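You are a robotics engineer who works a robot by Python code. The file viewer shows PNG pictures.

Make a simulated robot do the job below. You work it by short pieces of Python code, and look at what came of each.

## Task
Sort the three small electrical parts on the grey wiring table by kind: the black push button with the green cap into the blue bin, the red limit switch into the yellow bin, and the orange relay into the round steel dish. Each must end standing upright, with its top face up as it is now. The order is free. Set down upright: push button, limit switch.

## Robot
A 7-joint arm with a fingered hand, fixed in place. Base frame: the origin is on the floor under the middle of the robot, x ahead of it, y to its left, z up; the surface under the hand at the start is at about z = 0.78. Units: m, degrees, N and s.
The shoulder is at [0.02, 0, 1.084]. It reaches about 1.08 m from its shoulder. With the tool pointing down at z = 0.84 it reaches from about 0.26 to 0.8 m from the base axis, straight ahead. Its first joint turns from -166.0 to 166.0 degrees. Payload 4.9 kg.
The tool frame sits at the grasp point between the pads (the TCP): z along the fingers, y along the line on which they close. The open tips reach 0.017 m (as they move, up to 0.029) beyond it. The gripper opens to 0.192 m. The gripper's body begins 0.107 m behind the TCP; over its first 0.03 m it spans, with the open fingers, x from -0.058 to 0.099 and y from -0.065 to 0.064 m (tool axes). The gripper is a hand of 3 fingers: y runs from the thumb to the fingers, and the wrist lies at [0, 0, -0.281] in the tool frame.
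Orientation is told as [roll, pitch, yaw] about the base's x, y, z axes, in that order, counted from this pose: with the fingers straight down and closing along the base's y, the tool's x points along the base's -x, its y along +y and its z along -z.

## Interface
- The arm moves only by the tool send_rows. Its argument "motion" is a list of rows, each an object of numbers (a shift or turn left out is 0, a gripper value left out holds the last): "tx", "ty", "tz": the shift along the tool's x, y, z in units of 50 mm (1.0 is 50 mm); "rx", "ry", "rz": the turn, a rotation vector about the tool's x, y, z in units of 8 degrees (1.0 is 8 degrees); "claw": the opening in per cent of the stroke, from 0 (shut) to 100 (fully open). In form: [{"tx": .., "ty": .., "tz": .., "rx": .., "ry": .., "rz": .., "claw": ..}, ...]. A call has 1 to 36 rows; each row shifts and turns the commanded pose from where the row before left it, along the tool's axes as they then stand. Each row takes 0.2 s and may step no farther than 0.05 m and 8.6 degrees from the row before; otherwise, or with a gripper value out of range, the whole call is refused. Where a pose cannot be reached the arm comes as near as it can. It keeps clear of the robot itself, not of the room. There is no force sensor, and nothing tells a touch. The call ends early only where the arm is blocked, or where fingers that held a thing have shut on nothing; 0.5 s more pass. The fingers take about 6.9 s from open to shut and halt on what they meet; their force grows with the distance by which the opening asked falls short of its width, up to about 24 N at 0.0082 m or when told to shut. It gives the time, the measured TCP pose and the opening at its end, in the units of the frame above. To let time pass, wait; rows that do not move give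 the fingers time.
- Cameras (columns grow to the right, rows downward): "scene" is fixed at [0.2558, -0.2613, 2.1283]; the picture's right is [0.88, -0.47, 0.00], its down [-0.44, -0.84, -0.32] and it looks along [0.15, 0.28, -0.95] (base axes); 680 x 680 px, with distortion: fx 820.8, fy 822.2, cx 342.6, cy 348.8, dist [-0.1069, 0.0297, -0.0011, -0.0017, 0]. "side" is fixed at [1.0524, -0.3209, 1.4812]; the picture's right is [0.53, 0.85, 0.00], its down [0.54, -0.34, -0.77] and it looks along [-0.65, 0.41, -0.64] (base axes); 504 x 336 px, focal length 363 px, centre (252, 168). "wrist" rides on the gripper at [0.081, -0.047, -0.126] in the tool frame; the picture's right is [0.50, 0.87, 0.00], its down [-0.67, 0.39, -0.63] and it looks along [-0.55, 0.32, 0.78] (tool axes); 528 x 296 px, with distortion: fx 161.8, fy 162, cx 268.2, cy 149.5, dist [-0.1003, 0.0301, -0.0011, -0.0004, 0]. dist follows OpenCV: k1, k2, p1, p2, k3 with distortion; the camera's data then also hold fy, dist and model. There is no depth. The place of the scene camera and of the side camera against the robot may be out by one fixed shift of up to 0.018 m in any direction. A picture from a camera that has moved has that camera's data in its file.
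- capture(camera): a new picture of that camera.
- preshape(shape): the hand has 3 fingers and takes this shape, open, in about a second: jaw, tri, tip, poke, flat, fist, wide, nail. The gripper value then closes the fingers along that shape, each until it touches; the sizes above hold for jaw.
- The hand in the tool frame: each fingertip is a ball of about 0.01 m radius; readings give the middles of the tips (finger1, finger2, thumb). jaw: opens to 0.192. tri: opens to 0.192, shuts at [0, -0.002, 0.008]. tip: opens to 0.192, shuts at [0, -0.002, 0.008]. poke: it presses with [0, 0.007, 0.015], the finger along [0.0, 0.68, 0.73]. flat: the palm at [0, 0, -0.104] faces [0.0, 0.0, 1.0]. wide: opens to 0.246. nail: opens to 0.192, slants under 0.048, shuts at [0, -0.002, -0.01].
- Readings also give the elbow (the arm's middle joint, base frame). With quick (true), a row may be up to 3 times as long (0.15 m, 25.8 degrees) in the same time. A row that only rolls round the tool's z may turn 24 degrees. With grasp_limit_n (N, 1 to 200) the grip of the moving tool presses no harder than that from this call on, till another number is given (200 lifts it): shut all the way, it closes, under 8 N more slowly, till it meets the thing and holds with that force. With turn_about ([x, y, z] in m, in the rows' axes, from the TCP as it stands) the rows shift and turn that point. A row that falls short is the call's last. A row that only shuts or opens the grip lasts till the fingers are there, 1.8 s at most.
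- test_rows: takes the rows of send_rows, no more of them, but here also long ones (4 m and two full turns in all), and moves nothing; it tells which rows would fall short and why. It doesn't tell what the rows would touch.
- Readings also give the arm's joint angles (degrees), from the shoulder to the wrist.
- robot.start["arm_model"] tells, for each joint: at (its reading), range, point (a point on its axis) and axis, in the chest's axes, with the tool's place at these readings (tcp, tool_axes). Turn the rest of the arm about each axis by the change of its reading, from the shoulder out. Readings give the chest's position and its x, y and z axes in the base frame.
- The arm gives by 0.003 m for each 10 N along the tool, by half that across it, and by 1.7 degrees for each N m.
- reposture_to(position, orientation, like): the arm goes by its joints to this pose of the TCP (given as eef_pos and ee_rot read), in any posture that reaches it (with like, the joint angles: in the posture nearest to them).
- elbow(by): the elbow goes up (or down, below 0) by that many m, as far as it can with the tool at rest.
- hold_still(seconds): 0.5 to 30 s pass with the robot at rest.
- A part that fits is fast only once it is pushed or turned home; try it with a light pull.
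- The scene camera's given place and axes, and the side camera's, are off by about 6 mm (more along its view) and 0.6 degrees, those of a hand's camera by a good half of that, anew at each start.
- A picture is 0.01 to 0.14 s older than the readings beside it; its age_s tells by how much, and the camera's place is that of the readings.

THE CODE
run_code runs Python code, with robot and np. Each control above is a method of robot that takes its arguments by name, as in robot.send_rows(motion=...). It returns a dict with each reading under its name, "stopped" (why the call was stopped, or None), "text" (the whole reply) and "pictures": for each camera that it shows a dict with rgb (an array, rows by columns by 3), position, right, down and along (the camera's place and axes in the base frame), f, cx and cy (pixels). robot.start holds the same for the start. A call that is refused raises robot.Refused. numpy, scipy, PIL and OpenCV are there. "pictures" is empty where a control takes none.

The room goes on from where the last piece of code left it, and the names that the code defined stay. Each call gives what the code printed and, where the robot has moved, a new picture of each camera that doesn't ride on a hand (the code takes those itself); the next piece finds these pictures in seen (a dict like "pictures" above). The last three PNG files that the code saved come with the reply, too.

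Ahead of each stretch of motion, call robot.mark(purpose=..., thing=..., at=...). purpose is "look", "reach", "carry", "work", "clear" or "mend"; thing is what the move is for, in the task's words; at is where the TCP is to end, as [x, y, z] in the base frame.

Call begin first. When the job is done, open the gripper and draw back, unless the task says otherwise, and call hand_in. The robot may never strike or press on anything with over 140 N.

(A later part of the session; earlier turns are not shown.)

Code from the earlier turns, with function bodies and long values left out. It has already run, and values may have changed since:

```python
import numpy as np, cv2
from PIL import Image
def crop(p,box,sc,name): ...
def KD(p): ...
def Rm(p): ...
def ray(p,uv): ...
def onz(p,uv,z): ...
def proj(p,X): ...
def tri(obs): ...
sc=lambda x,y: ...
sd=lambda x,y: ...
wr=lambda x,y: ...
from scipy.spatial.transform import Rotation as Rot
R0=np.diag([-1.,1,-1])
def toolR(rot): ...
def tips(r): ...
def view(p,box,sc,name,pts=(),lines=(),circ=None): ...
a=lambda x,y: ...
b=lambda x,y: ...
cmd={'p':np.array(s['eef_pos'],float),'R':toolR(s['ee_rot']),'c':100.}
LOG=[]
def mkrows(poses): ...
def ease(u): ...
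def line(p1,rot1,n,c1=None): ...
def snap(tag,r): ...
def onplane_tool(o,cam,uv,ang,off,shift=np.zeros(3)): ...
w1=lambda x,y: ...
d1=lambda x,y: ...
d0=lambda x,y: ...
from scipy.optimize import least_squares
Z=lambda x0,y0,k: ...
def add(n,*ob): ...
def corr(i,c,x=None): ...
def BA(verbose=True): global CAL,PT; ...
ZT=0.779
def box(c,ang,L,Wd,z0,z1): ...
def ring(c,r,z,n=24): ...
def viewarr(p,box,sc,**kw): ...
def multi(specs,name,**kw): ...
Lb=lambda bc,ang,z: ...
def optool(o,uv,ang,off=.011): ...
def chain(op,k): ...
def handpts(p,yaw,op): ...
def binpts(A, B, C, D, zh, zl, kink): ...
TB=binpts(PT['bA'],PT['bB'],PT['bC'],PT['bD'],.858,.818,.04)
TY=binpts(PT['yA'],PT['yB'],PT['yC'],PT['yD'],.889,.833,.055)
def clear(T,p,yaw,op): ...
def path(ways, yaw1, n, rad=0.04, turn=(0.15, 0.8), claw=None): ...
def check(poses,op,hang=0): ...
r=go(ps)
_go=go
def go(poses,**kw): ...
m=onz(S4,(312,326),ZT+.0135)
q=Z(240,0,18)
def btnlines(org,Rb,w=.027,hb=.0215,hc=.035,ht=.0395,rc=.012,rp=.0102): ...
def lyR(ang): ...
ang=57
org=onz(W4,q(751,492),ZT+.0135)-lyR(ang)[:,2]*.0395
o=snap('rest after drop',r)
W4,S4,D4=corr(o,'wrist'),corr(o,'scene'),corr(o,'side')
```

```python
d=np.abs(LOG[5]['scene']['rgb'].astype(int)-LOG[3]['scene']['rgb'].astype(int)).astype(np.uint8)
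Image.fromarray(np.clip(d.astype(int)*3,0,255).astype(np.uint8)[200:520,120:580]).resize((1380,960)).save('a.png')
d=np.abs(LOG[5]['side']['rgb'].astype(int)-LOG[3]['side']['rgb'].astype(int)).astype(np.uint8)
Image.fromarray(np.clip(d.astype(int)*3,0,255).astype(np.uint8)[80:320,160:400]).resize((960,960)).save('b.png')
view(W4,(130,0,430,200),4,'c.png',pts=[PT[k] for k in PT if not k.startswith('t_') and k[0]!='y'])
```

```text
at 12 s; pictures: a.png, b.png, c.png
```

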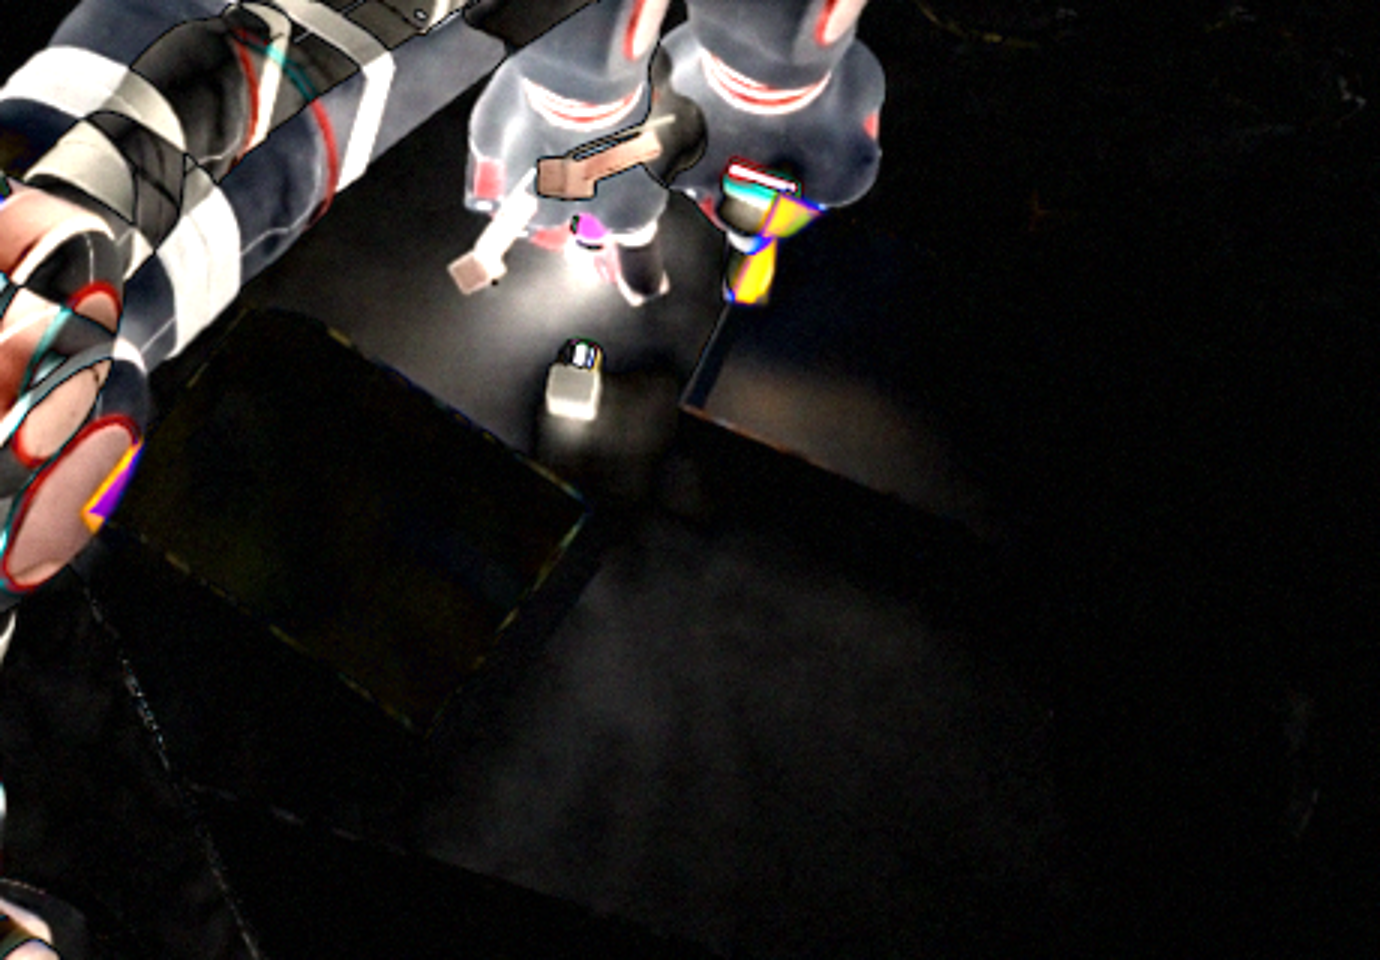

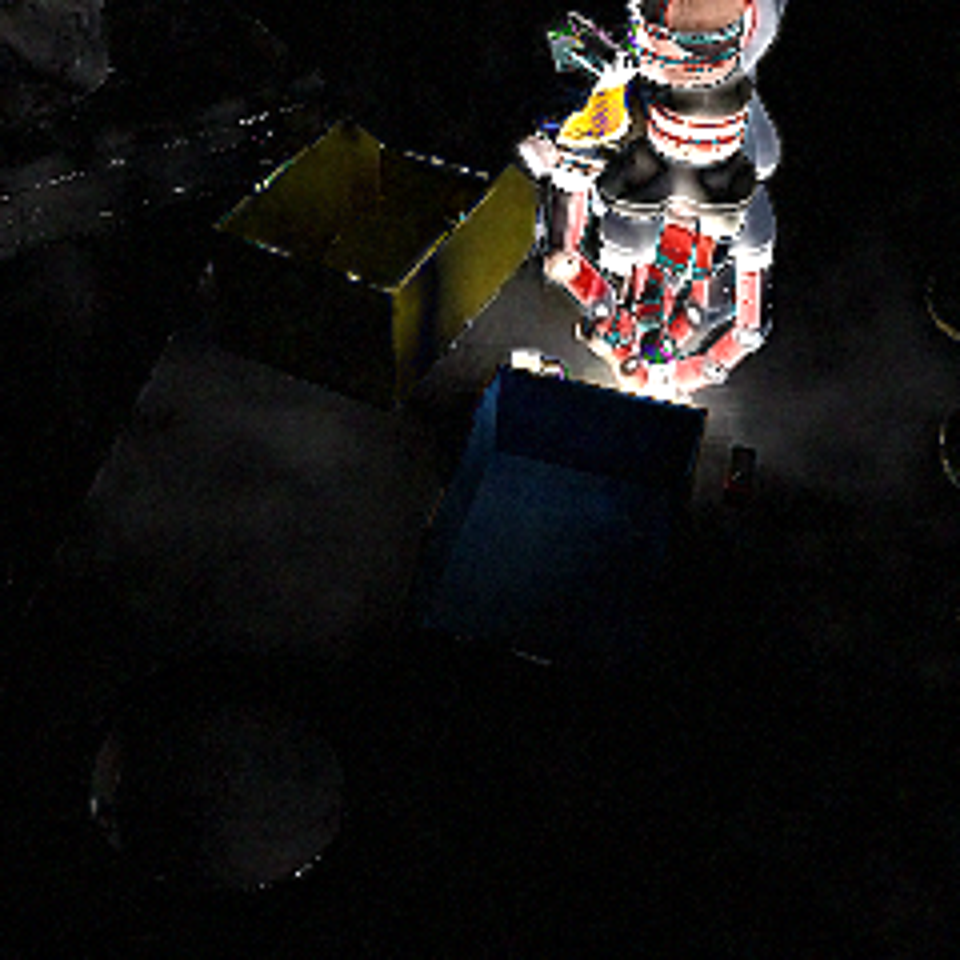

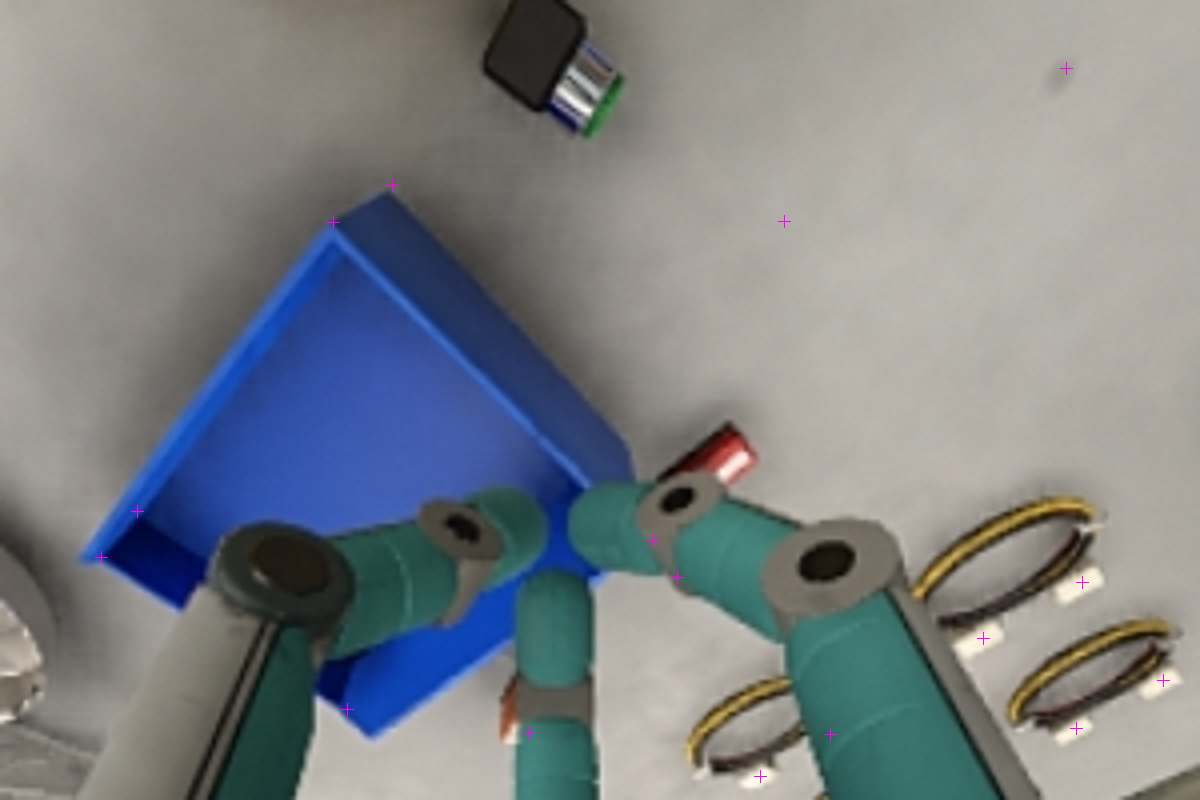

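```python
def refit(p,obs):
    def mk(x):
        q=dict(p);q['position']=p['position']+x[:3];q['right'],q['down'],q['along']=Rm(p)@Rot.from_rotvec(x[3:]).as_matrix().T;return q
    f=lambda x:np.r_[np.concatenate([(proj(mk(x),X)[0]-uv)/.4 for X,uv in obs]),x[:3]/.004,x[3:]/.006]
    sol=least_squares(f,np.zeros(6),x_scale=.001);print(sol.x,np.round(sol.fun*.4,1));return mk(sol.x)
q4=Z(130,0,4)
W4r=refit(W4,[(PT[k],q4(*uv)) for k,uv in dict(sp2=(1060,76),bB0=(388,191),bB=(332,226),c14=(1078,583),c15=(978,640),c0=(1160,683),c1=(1073,731),c8=(757,776)).items()]+[(PT['sp3'],wr(245,254))])
for nm,uv,z in[('bot corner',(190,310),.026),('top corner',(445,515),.026),('top corner2',(672,100),.026),('collar end a',(612,610),.0135),('collar end b',(815,305),.0135),('cap a',(660,632),.0135),('cap b',(842,352),.0135),('collar start',(478,500),.0135)]:
    print(nm,onz(W4r,q(*uv),ZT+z))
ang=53
org=onz(W4r,q(751,492),ZT+.0135)-lyR(ang)[:,2]*.039;print(org)
multi([(W4r,m,24,10),(S4,m,20,12),(D4,m,12,20)],'a.png',lines=btnlines(org,lyR(ang),ht=.039))
```

```text
[-0.0433  0.0906  0.1075 -0.0777  0.1718  0.0571] [-73.6  64.4 -10.   45.3 -10.7  44.5   7.3 -15.5   9.8 -16.8   9.   -8.6
  10.3  -8.9  25.7 -23.9  44.1 -85.1  -4.3   9.1  10.7  -5.2  11.5   3.8]
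bot corner [0.3358 0.2439 0.805 ]
top corner [0.3539 0.269  0.805 ]
top corner2 [0.32   0.2915 0.805 ]
collar end a [0.3608 0.2854 0.7925]
collar end b [0.3341 0.3059 0.7925]
cap a [0.3629 0.2905 0.7925]
cap b [0.3381 0.3088 0.7925]
collar start [0.3506 0.2714 0.7925]
[0.3269 0.2687 0.7925]
at 12 s; pictures: a.png
```

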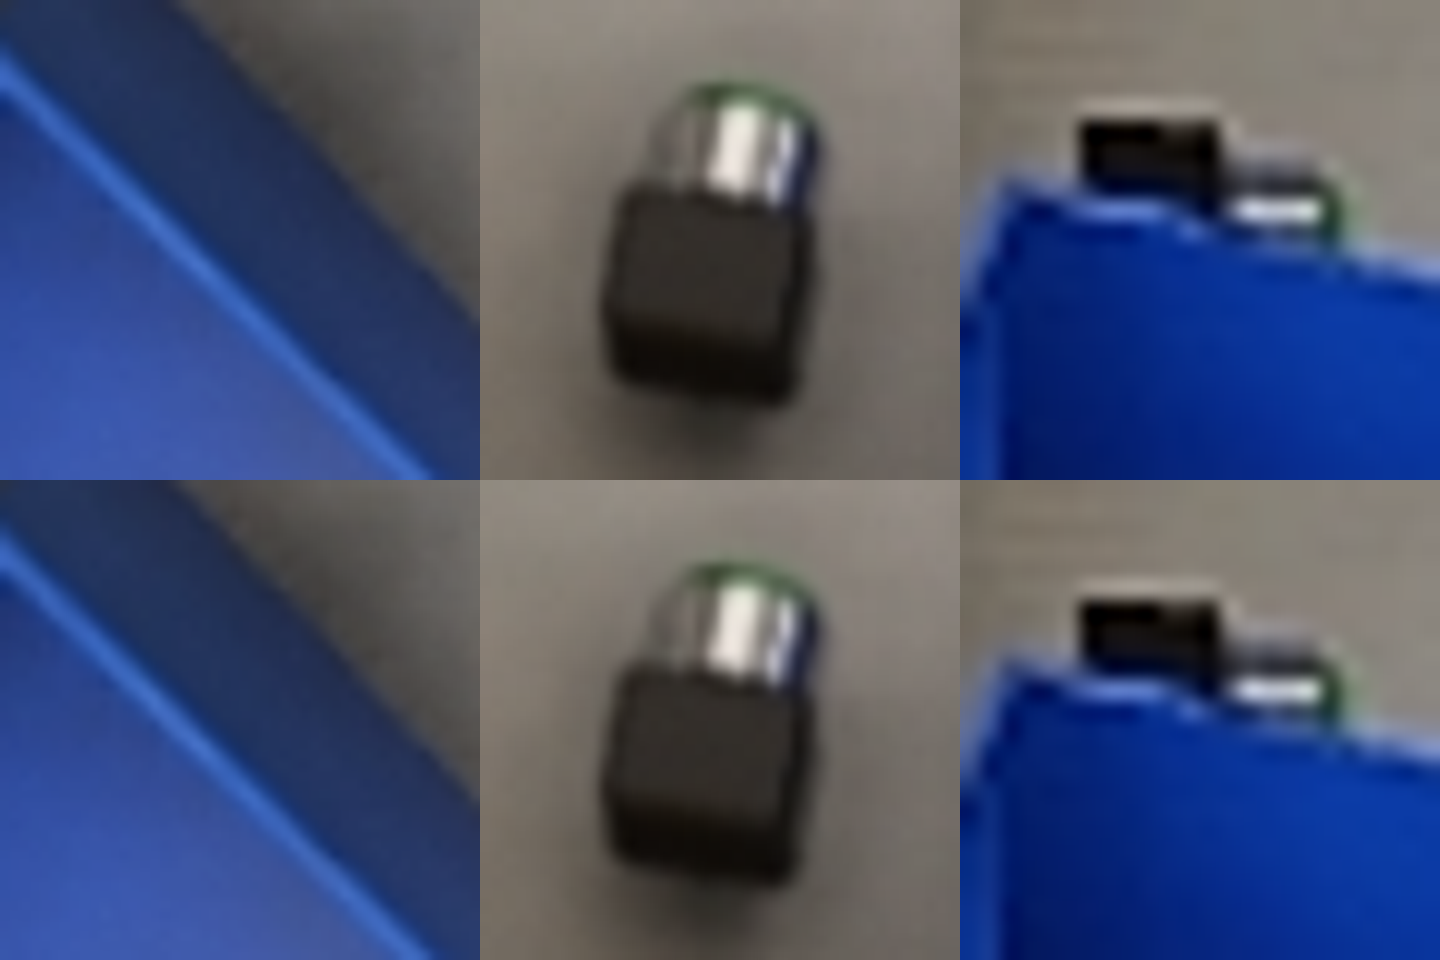

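```python
W4r=refit(W4,[(PT[k],q4(*uv)) for k,uv in dict(sp2=(1060,76),bB0=(388,191),bB=(332,226),c14=(1078,583),c15=(978,640),c0=(1160,683),c1=(1073,731),c8=(757,776)).items()])
for nm,uv,z in[('bot corner',(190,310),.026),('top corner',(445,515),.026),('top corner2',(672,100),.026),('collar end a',(612,610),.0135),('collar end b',(815,305),.0135),('cap a',(660,632),.0135),('cap b',(842,352),.0135),('collar start',(478,500),.0135)]:
    print(nm,onz(W4r,q(*uv),ZT+z))
ang=53
org=onz(W4r,q(751,492),ZT+.0135)-lyR(ang)[:,2]*.039;print(org)
multi([(W4r,m,24,10),(S4,m,20,12),(D4,m,12,20)],'a.png',lines=btnlines(org,lyR(ang),ht=.039))
```

```text
[-0.0165 -0.0253 -0.0103  0.0798 -0.0467  0.3492] [-24.6  51.6  -5.4  -9.8  -3.6  -7.3  16.7  -3.6  17.9  -9.4  -6.9   0.2
  -4.7  -4.3  26.9 -23.9  -1.7  -2.5  -1.    5.3  -3.1  23.3]
bot corner [0.4402 0.1855 0.805 ]
top corner [0.4466 0.2042 0.805 ]
top corner2 [0.4214 0.212  0.805 ]
collar end a [0.4494 0.2183 0.7925]
collar end b [0.4283 0.2263 0.7925]
cap a [0.4498 0.222  0.7925]
cap b [0.4303 0.229  0.7925]
collar start [0.4457 0.2073 0.7925]
[0.4164 0.1945 0.7925]
at 12 s; pictures: a.png
```

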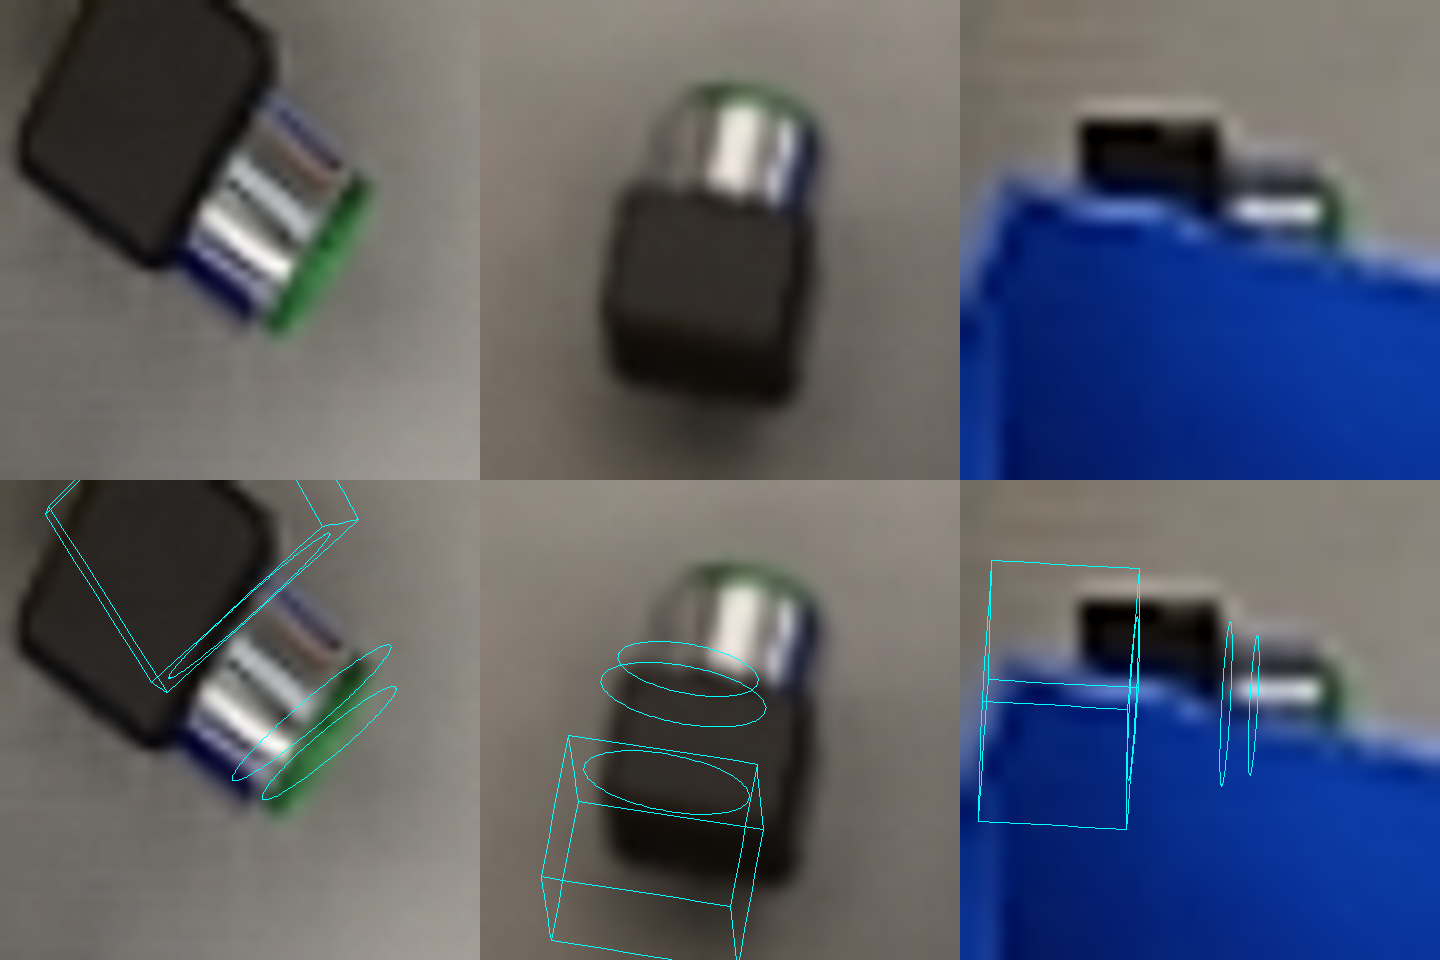

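```python
def match(p,uvs):
    out=[]
    for uv in uvs:
        k=min(PT,key=lambda k:np.linalg.norm(proj(p,PT[k])[0]-uv));print(k,np.round(proj(p,PT[k])[0]-uv,1),end='; ');out.append((PT[k],uv))
    return out
W4r=refit(W4,match(W4,[q4(*u) for u in[(1060,76),(388,191),(332,226),(1078,583),(978,640),(1160,683),(1073,731),(757,776)]]))
for nm,uv,z in[('bot corner',(190,310),.026),('top corner',(445,515),.026),('top corner2',(672,100),.026),('collar end a',(612,610),.0135),('collar end b',(815,305),.0135),('cap a',(660,632),.0135),('cap b',(842,352),.0135),('collar start',(478,500),.0135)]:
    print(nm,onz(W4r,q(*uv),ZT+z))
ang=53
org=onz(W4r,q(751,492),ZT+.0135)-lyR(ang)[:,2]*.039;print(org)
multi([(W4r,m,24,10),(S4,m,20,12),(D4,m,12,20)],'a.png',lines=btnlines(org,lyR(ang),ht=.039))
```

```text
sp2 [ 1.4 -2. ]; bB0 [ 1.  -1.4]; bB [ 0.3 -1. ]; c8 [ 1.  -0.3]; c9 [ 1.2 -0.4]; c2 [ 0.7 -0.7]; c3 [ 0.6 -0.7]; c11 [0.8 0.1]; [-0.0011  0.0015  0.0009 -0.0016  0.0014  0.0013] [-0.2 -0.4  0.6 -0.4 -0.2  0.3 -0.   0.4  0.3  0.1 -0.2 -0.1 -0.2 -0.2
  0.1  0.4 -0.1  0.1  0.1 -0.1  0.1  0.1]
bot corner [0.4412 0.193  0.805 ]
top corner [0.4541 0.2091 0.805 ]
top corner2 [0.4322 0.2257 0.805 ]
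collar end a [0.4611 0.2209 0.7925]
collar end b [0.4434 0.2361 0.7925]
cap a [0.4627 0.2244 0.7925]
cap b [0.4462 0.238  0.7925]
collar start [0.4535 0.2115 0.7925]
[0.4308 0.2002 0.7925]
at 12 s; pictures: a.png
```

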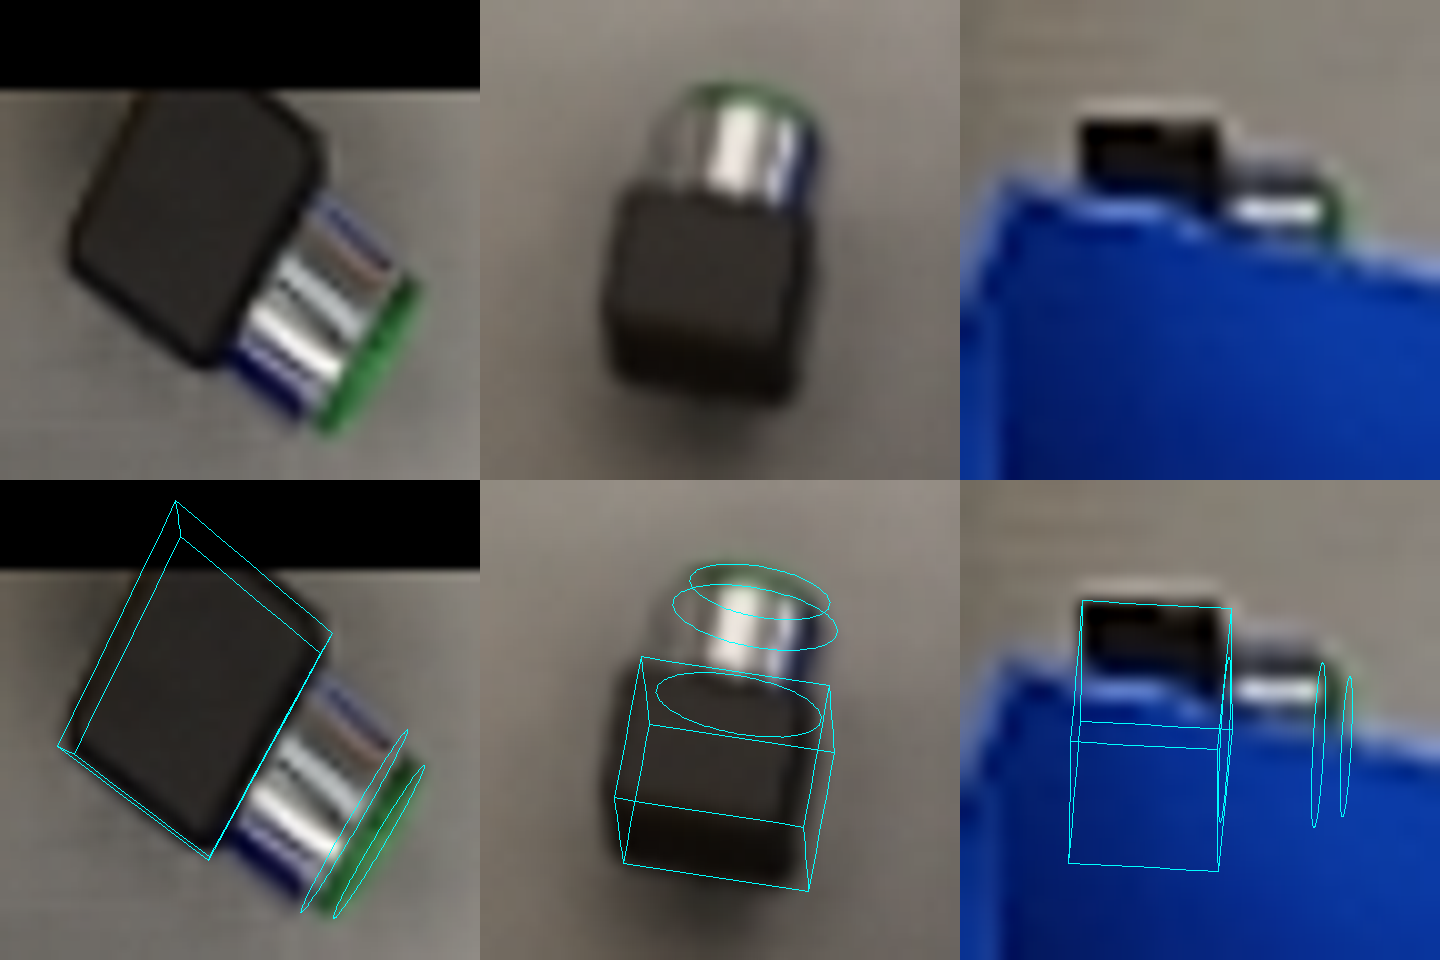

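```python
org=np.array([.4297,.2010,ZT+.0135]);ang=53
ub=lyR(ang)[:,2];ez=np.array([0,0,1.])
def leanR(al,u=ub):
    a=np.radians(al);z=-u*np.sin(a)-ez*np.cos(a);y=u*np.cos(a)-ez*np.sin(a);return np.array([np.cross(y,z),y,z]).T
PIN=np.array([0,.0133,.0075])
def handS(p,R,op):
    pts=[];rad=[]
    for a_,k in[(30,0),(150,0),(270,1)]:
        ch=chain(op,k);e=np.array([np.cos(np.radians(a_)),np.sin(np.radians(a_))])
        q_=np.vstack([np.linspace(a,b,8) for a,b in zip(ch[:-1],ch[1:])])
        pts+=list(np.c_[np.outer(q_[:,0],e),q_[:,1]]);rad+=[.0135]*32+list(np.linspace(.0145,.010,8))
    for t in np.radians(np.arange(0,360,15)):
        for z in(-.125,-.15): pts.append([.046*np.cos(t),.046*np.sin(t),z]);rad.append(.02)
    pts+=[[.085,-.049,-.135],[0,0,-.22],[0,0,-.281]];rad+=[.02,.05,.075]
    return np.array(pts)@R.T+p,np.array(rad)
def clr(p,R,op):
    P_,r_=handS(p,R,op)
    return np.array([(TB.query(P_)[0]-r_).min(),(TY.query(P_)[0]-r_).min(),(P_[:,2]-r_).min()-ZT])
def eul(R): return Rot.from_matrix(R@R0.T).as_euler('xyz',degrees=True)
pin0=org+ub*.0125+ez*.002
for al in[50,55,60]:
    R=leanR(al);p=pin0-R@PIN
    print(al,p,eul(R),clr(p,R,.05),clr(p,R,.033))
    print(robot.test_rows(motion=mkrows([(p+ub*.03+ez*.05,R,None),(p,R,None)]))['text'])
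```

```text
50 [0.4355 0.2087 0.8095] [-50.   0. -37.] [0.0121 0.0357 0.002 ] [0.0162 0.0406 0.0052]
every row is in reach
fingertips at the last pose, as now bent (base frame): [[0.426, 0.214, 0.799], [0.445, 0.199, 0.799], [0.428, 0.198, 0.813]]
55 [0.4363 0.2098 0.8097] [-55.   0. -37.] [0.0125 0.0387 0.0018] [0.0167 0.0431 0.0053]
every row is in reach
fingertips at the last pose, as now bent (base frame): [[0.426, 0.214, 0.799], [0.445, 0.2, 0.799], [0.429, 0.199, 0.814]]
60 [0.4371 0.2109 0.8098] [-60.  -0. -37.] [0.0128 0.0419 0.0006] [0.0172 0.0457 0.0036]
every row is in reach
fingertips at the last pose, as now bent (base frame): [[0.426, 0.214, 0.8], [0.445, 0.2, 0.8], [0.43, 0.201, 0.815]]
at 12 s; pictures: scene, side
```

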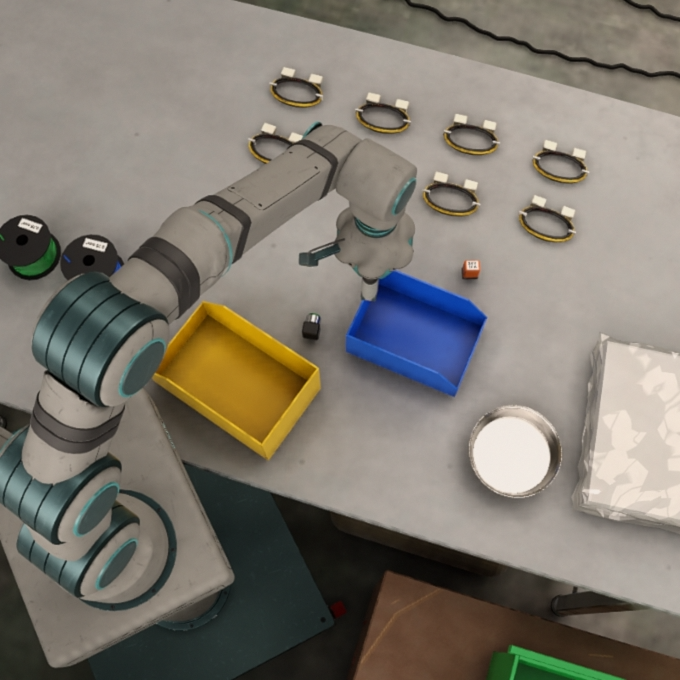

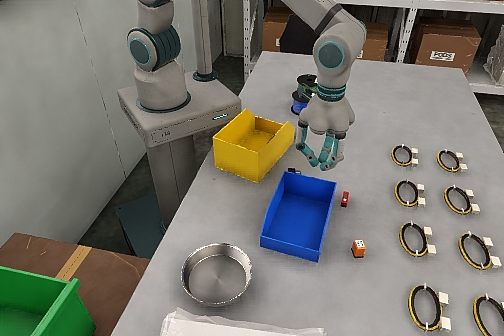

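```python
def pathR(ways,R1,n,rad=.04,turn=(.0,.8),claw=None):
    ps=path(ways,0,n,rad,turn,claw);Ra=cmd['R'];rv=Rot.from_matrix(Ra.T@R1).as_rotvec()
    return [(p,Ra@Rot.from_rotvec(rv*ease(np.clip(((i+1)/n-turn[0])/(turn[1]-turn[0]),0,1))).as_matrix(),c) for i,(p,_,c) in enumerate(ps)]
def check(poses,op,lim=.004):
    rows=mkrows(poses)
    cl=np.array([clr(p,R,op if c is None else max(op,c*.00192)) for p,R,c in poses])
    print('max step',round(max(np.linalg.norm([w['tx'],w['ty'],w['tz']]) for w in rows),2),round(max(np.linalg.norm([w['rx'],w['ry'],w['rz']]) for w in rows),2),'clear',cl.min(0),cl.argmin(0))
    t=robot.test_rows(motion=rows)['text'];print(t);return cl[:,:2].min()>lim and t.startswith('every row')
AL=57;Rg=leanR(AL);pg=pin0-Rg@PIN
cmd['c']=3.
ps=pathR([pg+ez*.095+ub*.01,pg+ez*.025],Rg,18,rad=.05,turn=(0,.85),claw=(25,0,.6))
assert check(ps,.005)
robot.mark(purpose='mend',thing='black push button with the green cap',at=[float(v) for v in pg])
r=go(ps)
o=snap('lean above',r);T=tips(r);m=org+ub*.02
Wc=corr(o,'wrist')
multi([(Wc,m,60,4),(corr(o,'scene'),m,48,5),(corr(o,'side'),m+ez*.03,40,6)],'a.png',lines=btnlines(org,lyR(ang),ht=.039),pts=T,circ=.01)
view(Wc,(0,0,528,296),2.5,'c.png',pts=[PT[k] for k in PT if k[0] in 'by' and k!='btn'])
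```

```text
max step 0.28 0.73 clear [0.0132 0.0404 0.0271] [17 17 17]
every row is in reach
fingertips at the last pose, as now bent (base frame): [[0.426, 0.214, 0.825], [0.445, 0.2, 0.825], [0.429, 0.2, 0.84]]
time_s: 16.4
eef_pos: [0.4375, 0.2097, 0.8339]
ee_rot: [-57.0, -0.1, -37.0]
opening: 0.0484
shape: jaw
fingertips: [[0.029, 0.0164, 0.0064], [-0.0289, 0.0176, 0.0066], [0.0, -0.0339, 0.007]]
joint angles: [-41.0, 53.7, 14.5, 62.1, -10.4, 105.7, -9.5]
elbow: [0.2645, 0.2182, 1.22]
joints allow a turn about the tool's z of: [180.0, -160.0]
 stopped: None | cmd [0.4366 0.2102 0.8347]
at 16 s; pictures: scene, side, a.png, c.png
```

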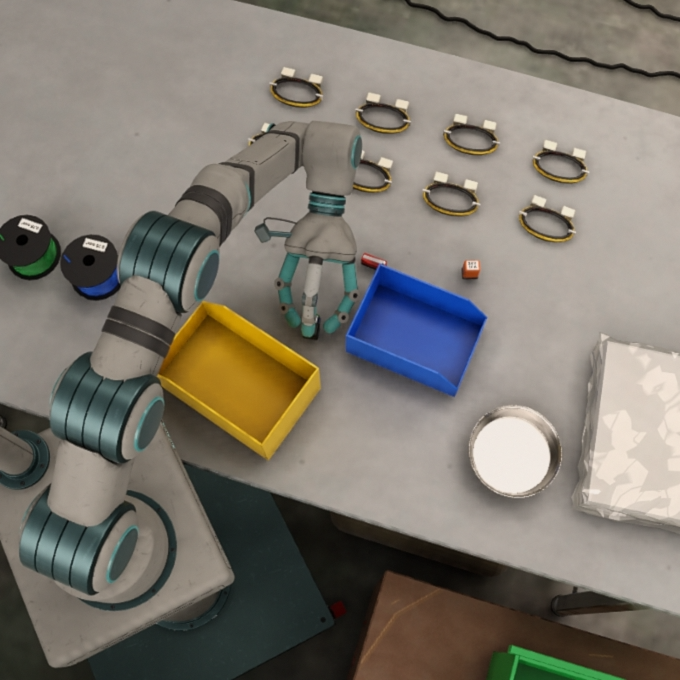

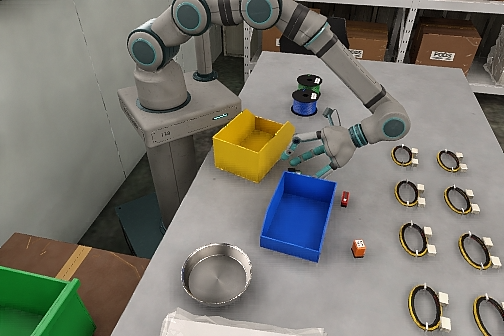

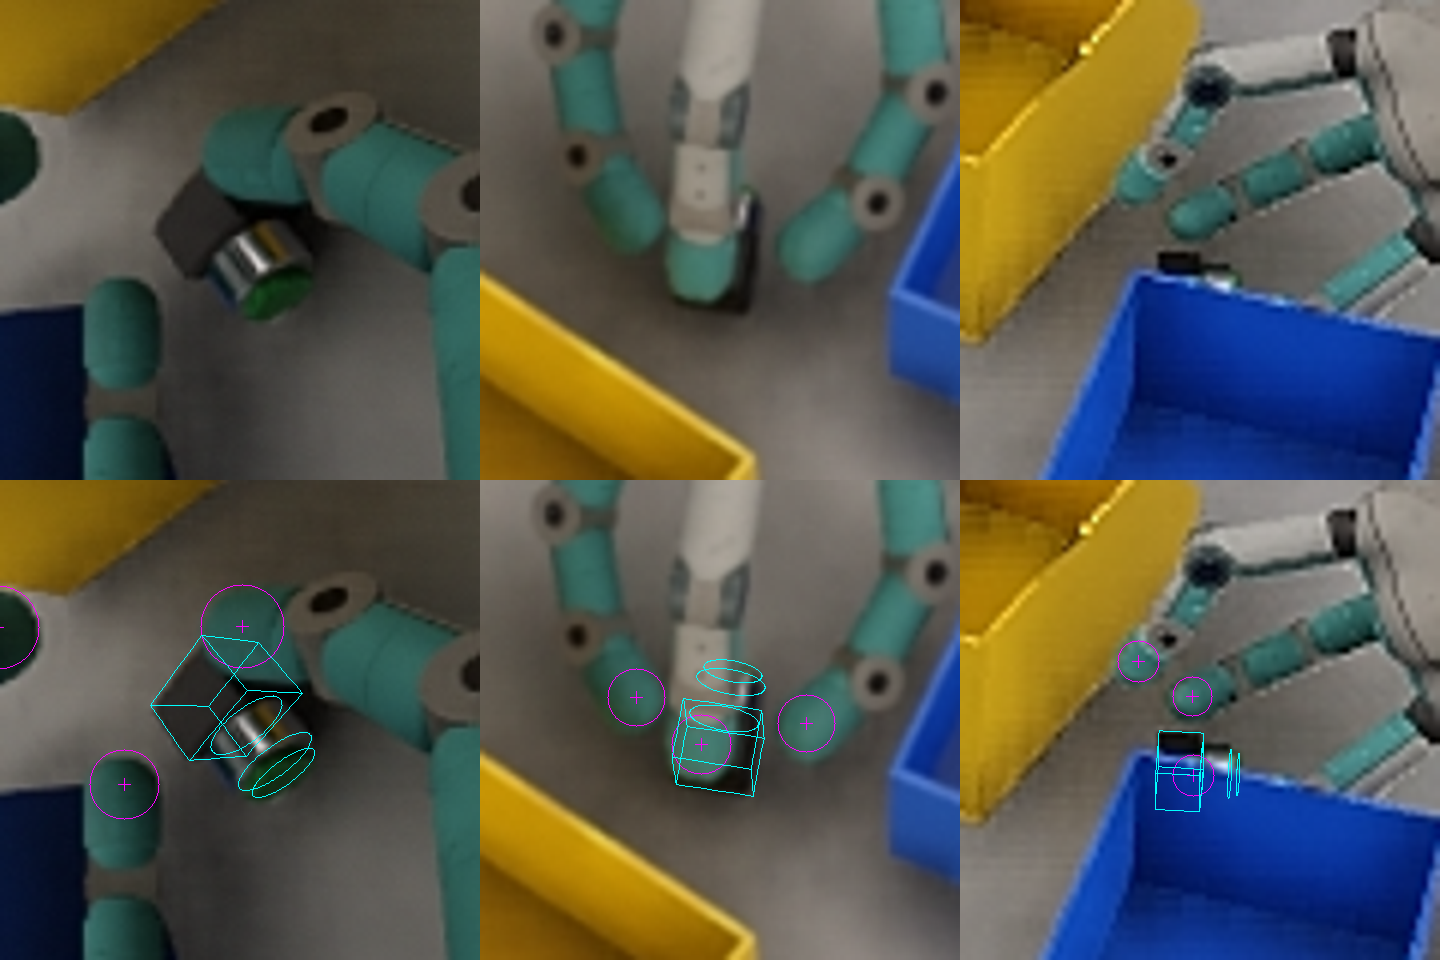

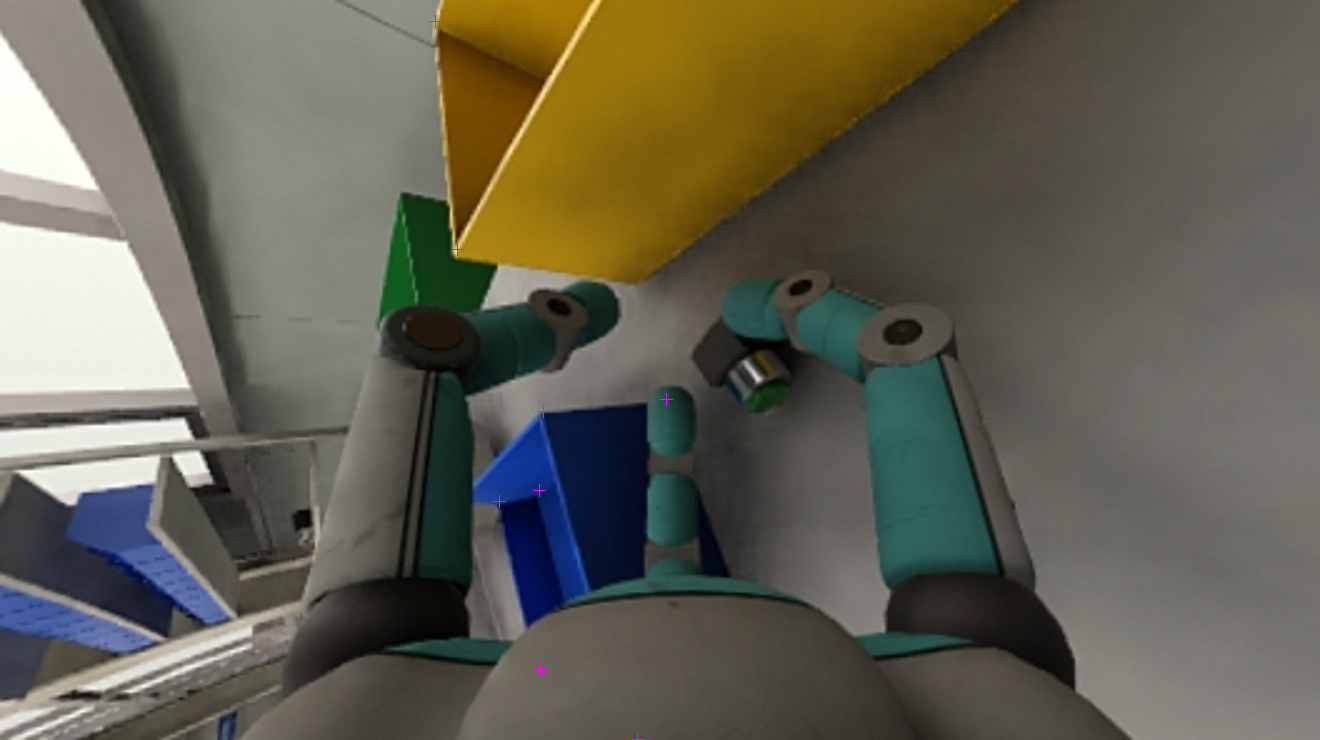

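```python
pg2=pg+np.array([-.0006,.0004,.0004])
ps=pathR([pg2],Rg,6,claw=(22,0,1))+[(pg2,Rg,15.3)]
r=go(ps,grasp_limit_n=12)
o=snap('pinched',r);T=tips(r)
Wc=corr(o,'wrist')
multi([(Wc,m,48,5),(corr(o,'scene'),m,48,5),(corr(o,'side'),m+ez*.03,40,6)],'a.png',lines=btnlines(org,lyR(ang),ht=.039),pts=T,circ=.01)
print((T-org)@lyR(ang))
```

```text
time_s: 18.7
eef_pos: [0.4365, 0.2102, 0.8104]
ee_rot: [-57.0, -0.1, -37.0]
opening: 0.0304
shape: jaw
fingertips: [[0.0228, 0.0118, 0.007], [-0.0237, 0.0124, 0.008], [0.0, -0.0241, 0.0069]]
joint angles: [-41.1, 56.1, 14.9, 60.8, -10.2, 104.3, -9.1]
elbow: [0.2707, 0.221, 1.205]
joints allow a turn about the tool's z of: [180.0, -160.0]
 stopped: None | cmd [0.436  0.2106 0.8101]
[[-0.0042  0.0229  0.012 ]
 [-0.0032 -0.0236  0.0115]
 [-0.0344  0.0001 -0.0075]]
at 19 s; pictures: scene, side, a.png
```

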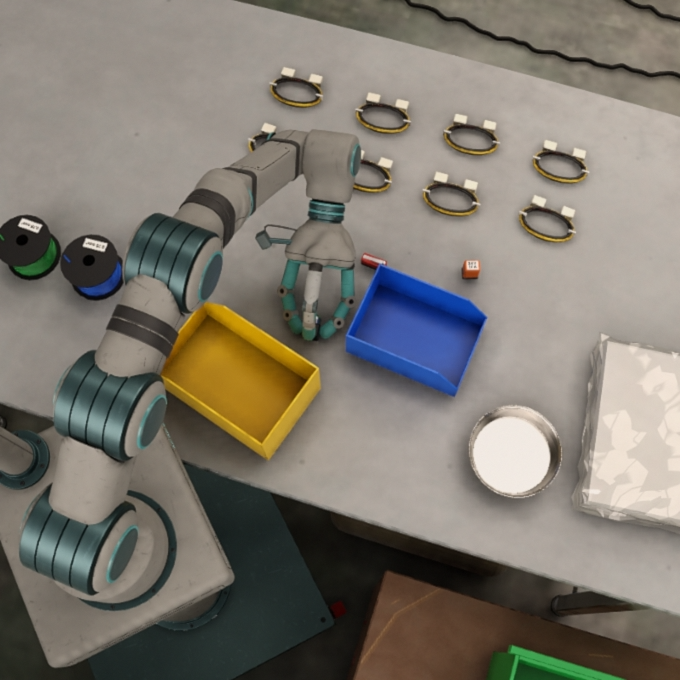

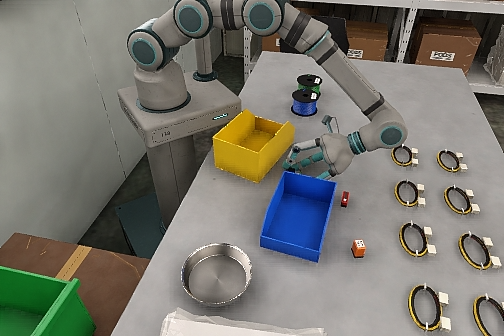

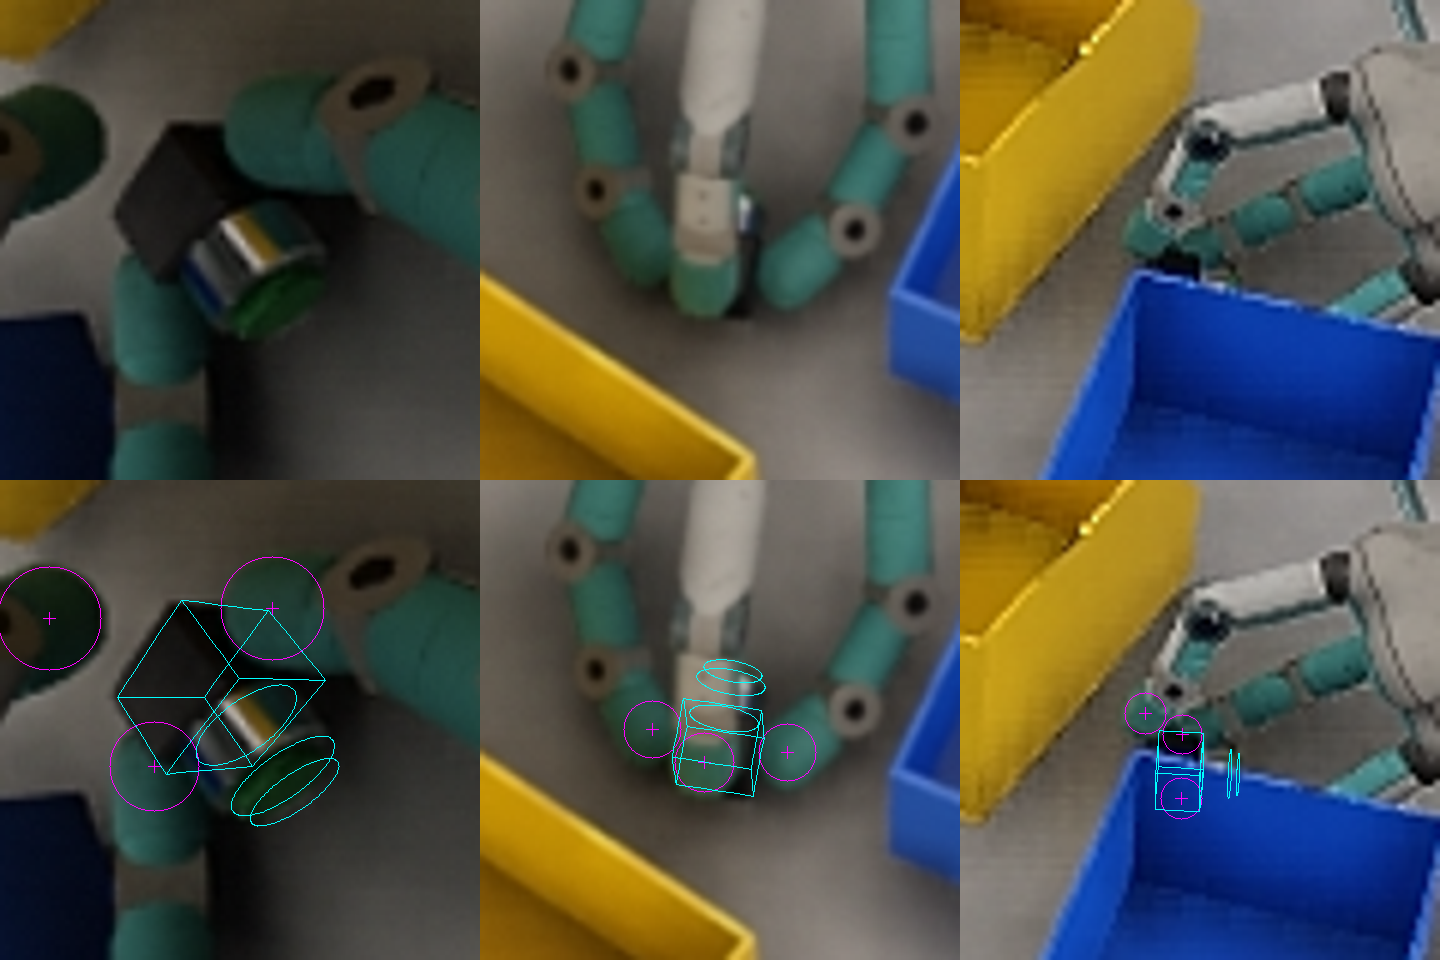

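```python
PIN=np.array([0,.012,.0075]);pinA=cmd['p']+cmd['R']@PIN
Robj=cmd['R'].T@lyR(ang);oobj=cmd['R'].T@(org-cmd['p'])
pinB=np.array([.468,.262,ZT+.0225]);ALB=-7;n=14;ps=[]
for i in range(1,n+1):
    t=i/n;w=ease(t);R=leanR(AL+(ALB-AL)*w);pin=pinA+(pinB-pinA)*w
    pin[2]=pinA[2]+(ZT+.027-pinA[2])*ease(min(1,t/.25))+(pinB[2]-ZT-.027)*ease(max(0,(t-.6)/.4))
    ps.append((pin-R@PIN,R,None))
assert check(ps,.032)
robot.mark(purpose='mend',thing='black push button with the green cap',at=[float(v) for v in ps[-1][0]])
r=go(ps)
o=snap('turned',r);T=tips(r)
def held(r): 
    R=toolR(r['ee_rot']);return np.array(r['eef_pos'])+R@oobj,R@Robj
og,Rb=held(r);m=og+Rb[:,2]*.018
Wc=corr(o,'wrist')
multi([(Wc,m,48,5),(corr(o,'scene'),m,30,8),(corr(o,'side'),m,20,12)],'a.png',lines=btnlines(og,Rb,ht=.039),pts=T,circ=.01)
Image.fromarray(np.clip(np.hstack([viewarr(LOG[i]['wrist'],(230,90,330,190),7) for i in(-2,-1)])*1.5,0,255).astype(np.uint8)).save('c.png')
```

```text
max step 0.11 0.89 clear [0.018  0.0301 0.0074] [ 0 13 13]
every row is in reach
fingertips at the last pose, as now bent (base frame): [[0.45, 0.276, 0.801], [0.487, 0.249, 0.801], [0.447, 0.233, 0.798]]
time_s: 22.1
eef_pos: [0.4604, 0.2514, 0.8071]
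ee_rot: [7.0, 0.0, -36.7]
opening: 0.0291
shape: jaw
fingertips: [[0.0228, 0.0118, 0.007], [-0.0211, 0.0119, 0.0081], [-0.0003, -0.0238, 0.0078]]
joint angles: [-36.3, 8.7, 28.7, 101.8, 3.7, 34.3, -19.8]
elbow: [0.1579, 0.0993, 1.3814]
joints allow a turn about the tool's z of: [190.0, -150.0]
 stopped: None | cmd [0.4603 0.2518 0.8075]
at 22 s; pictures: scene, side, a.png, c.png
```

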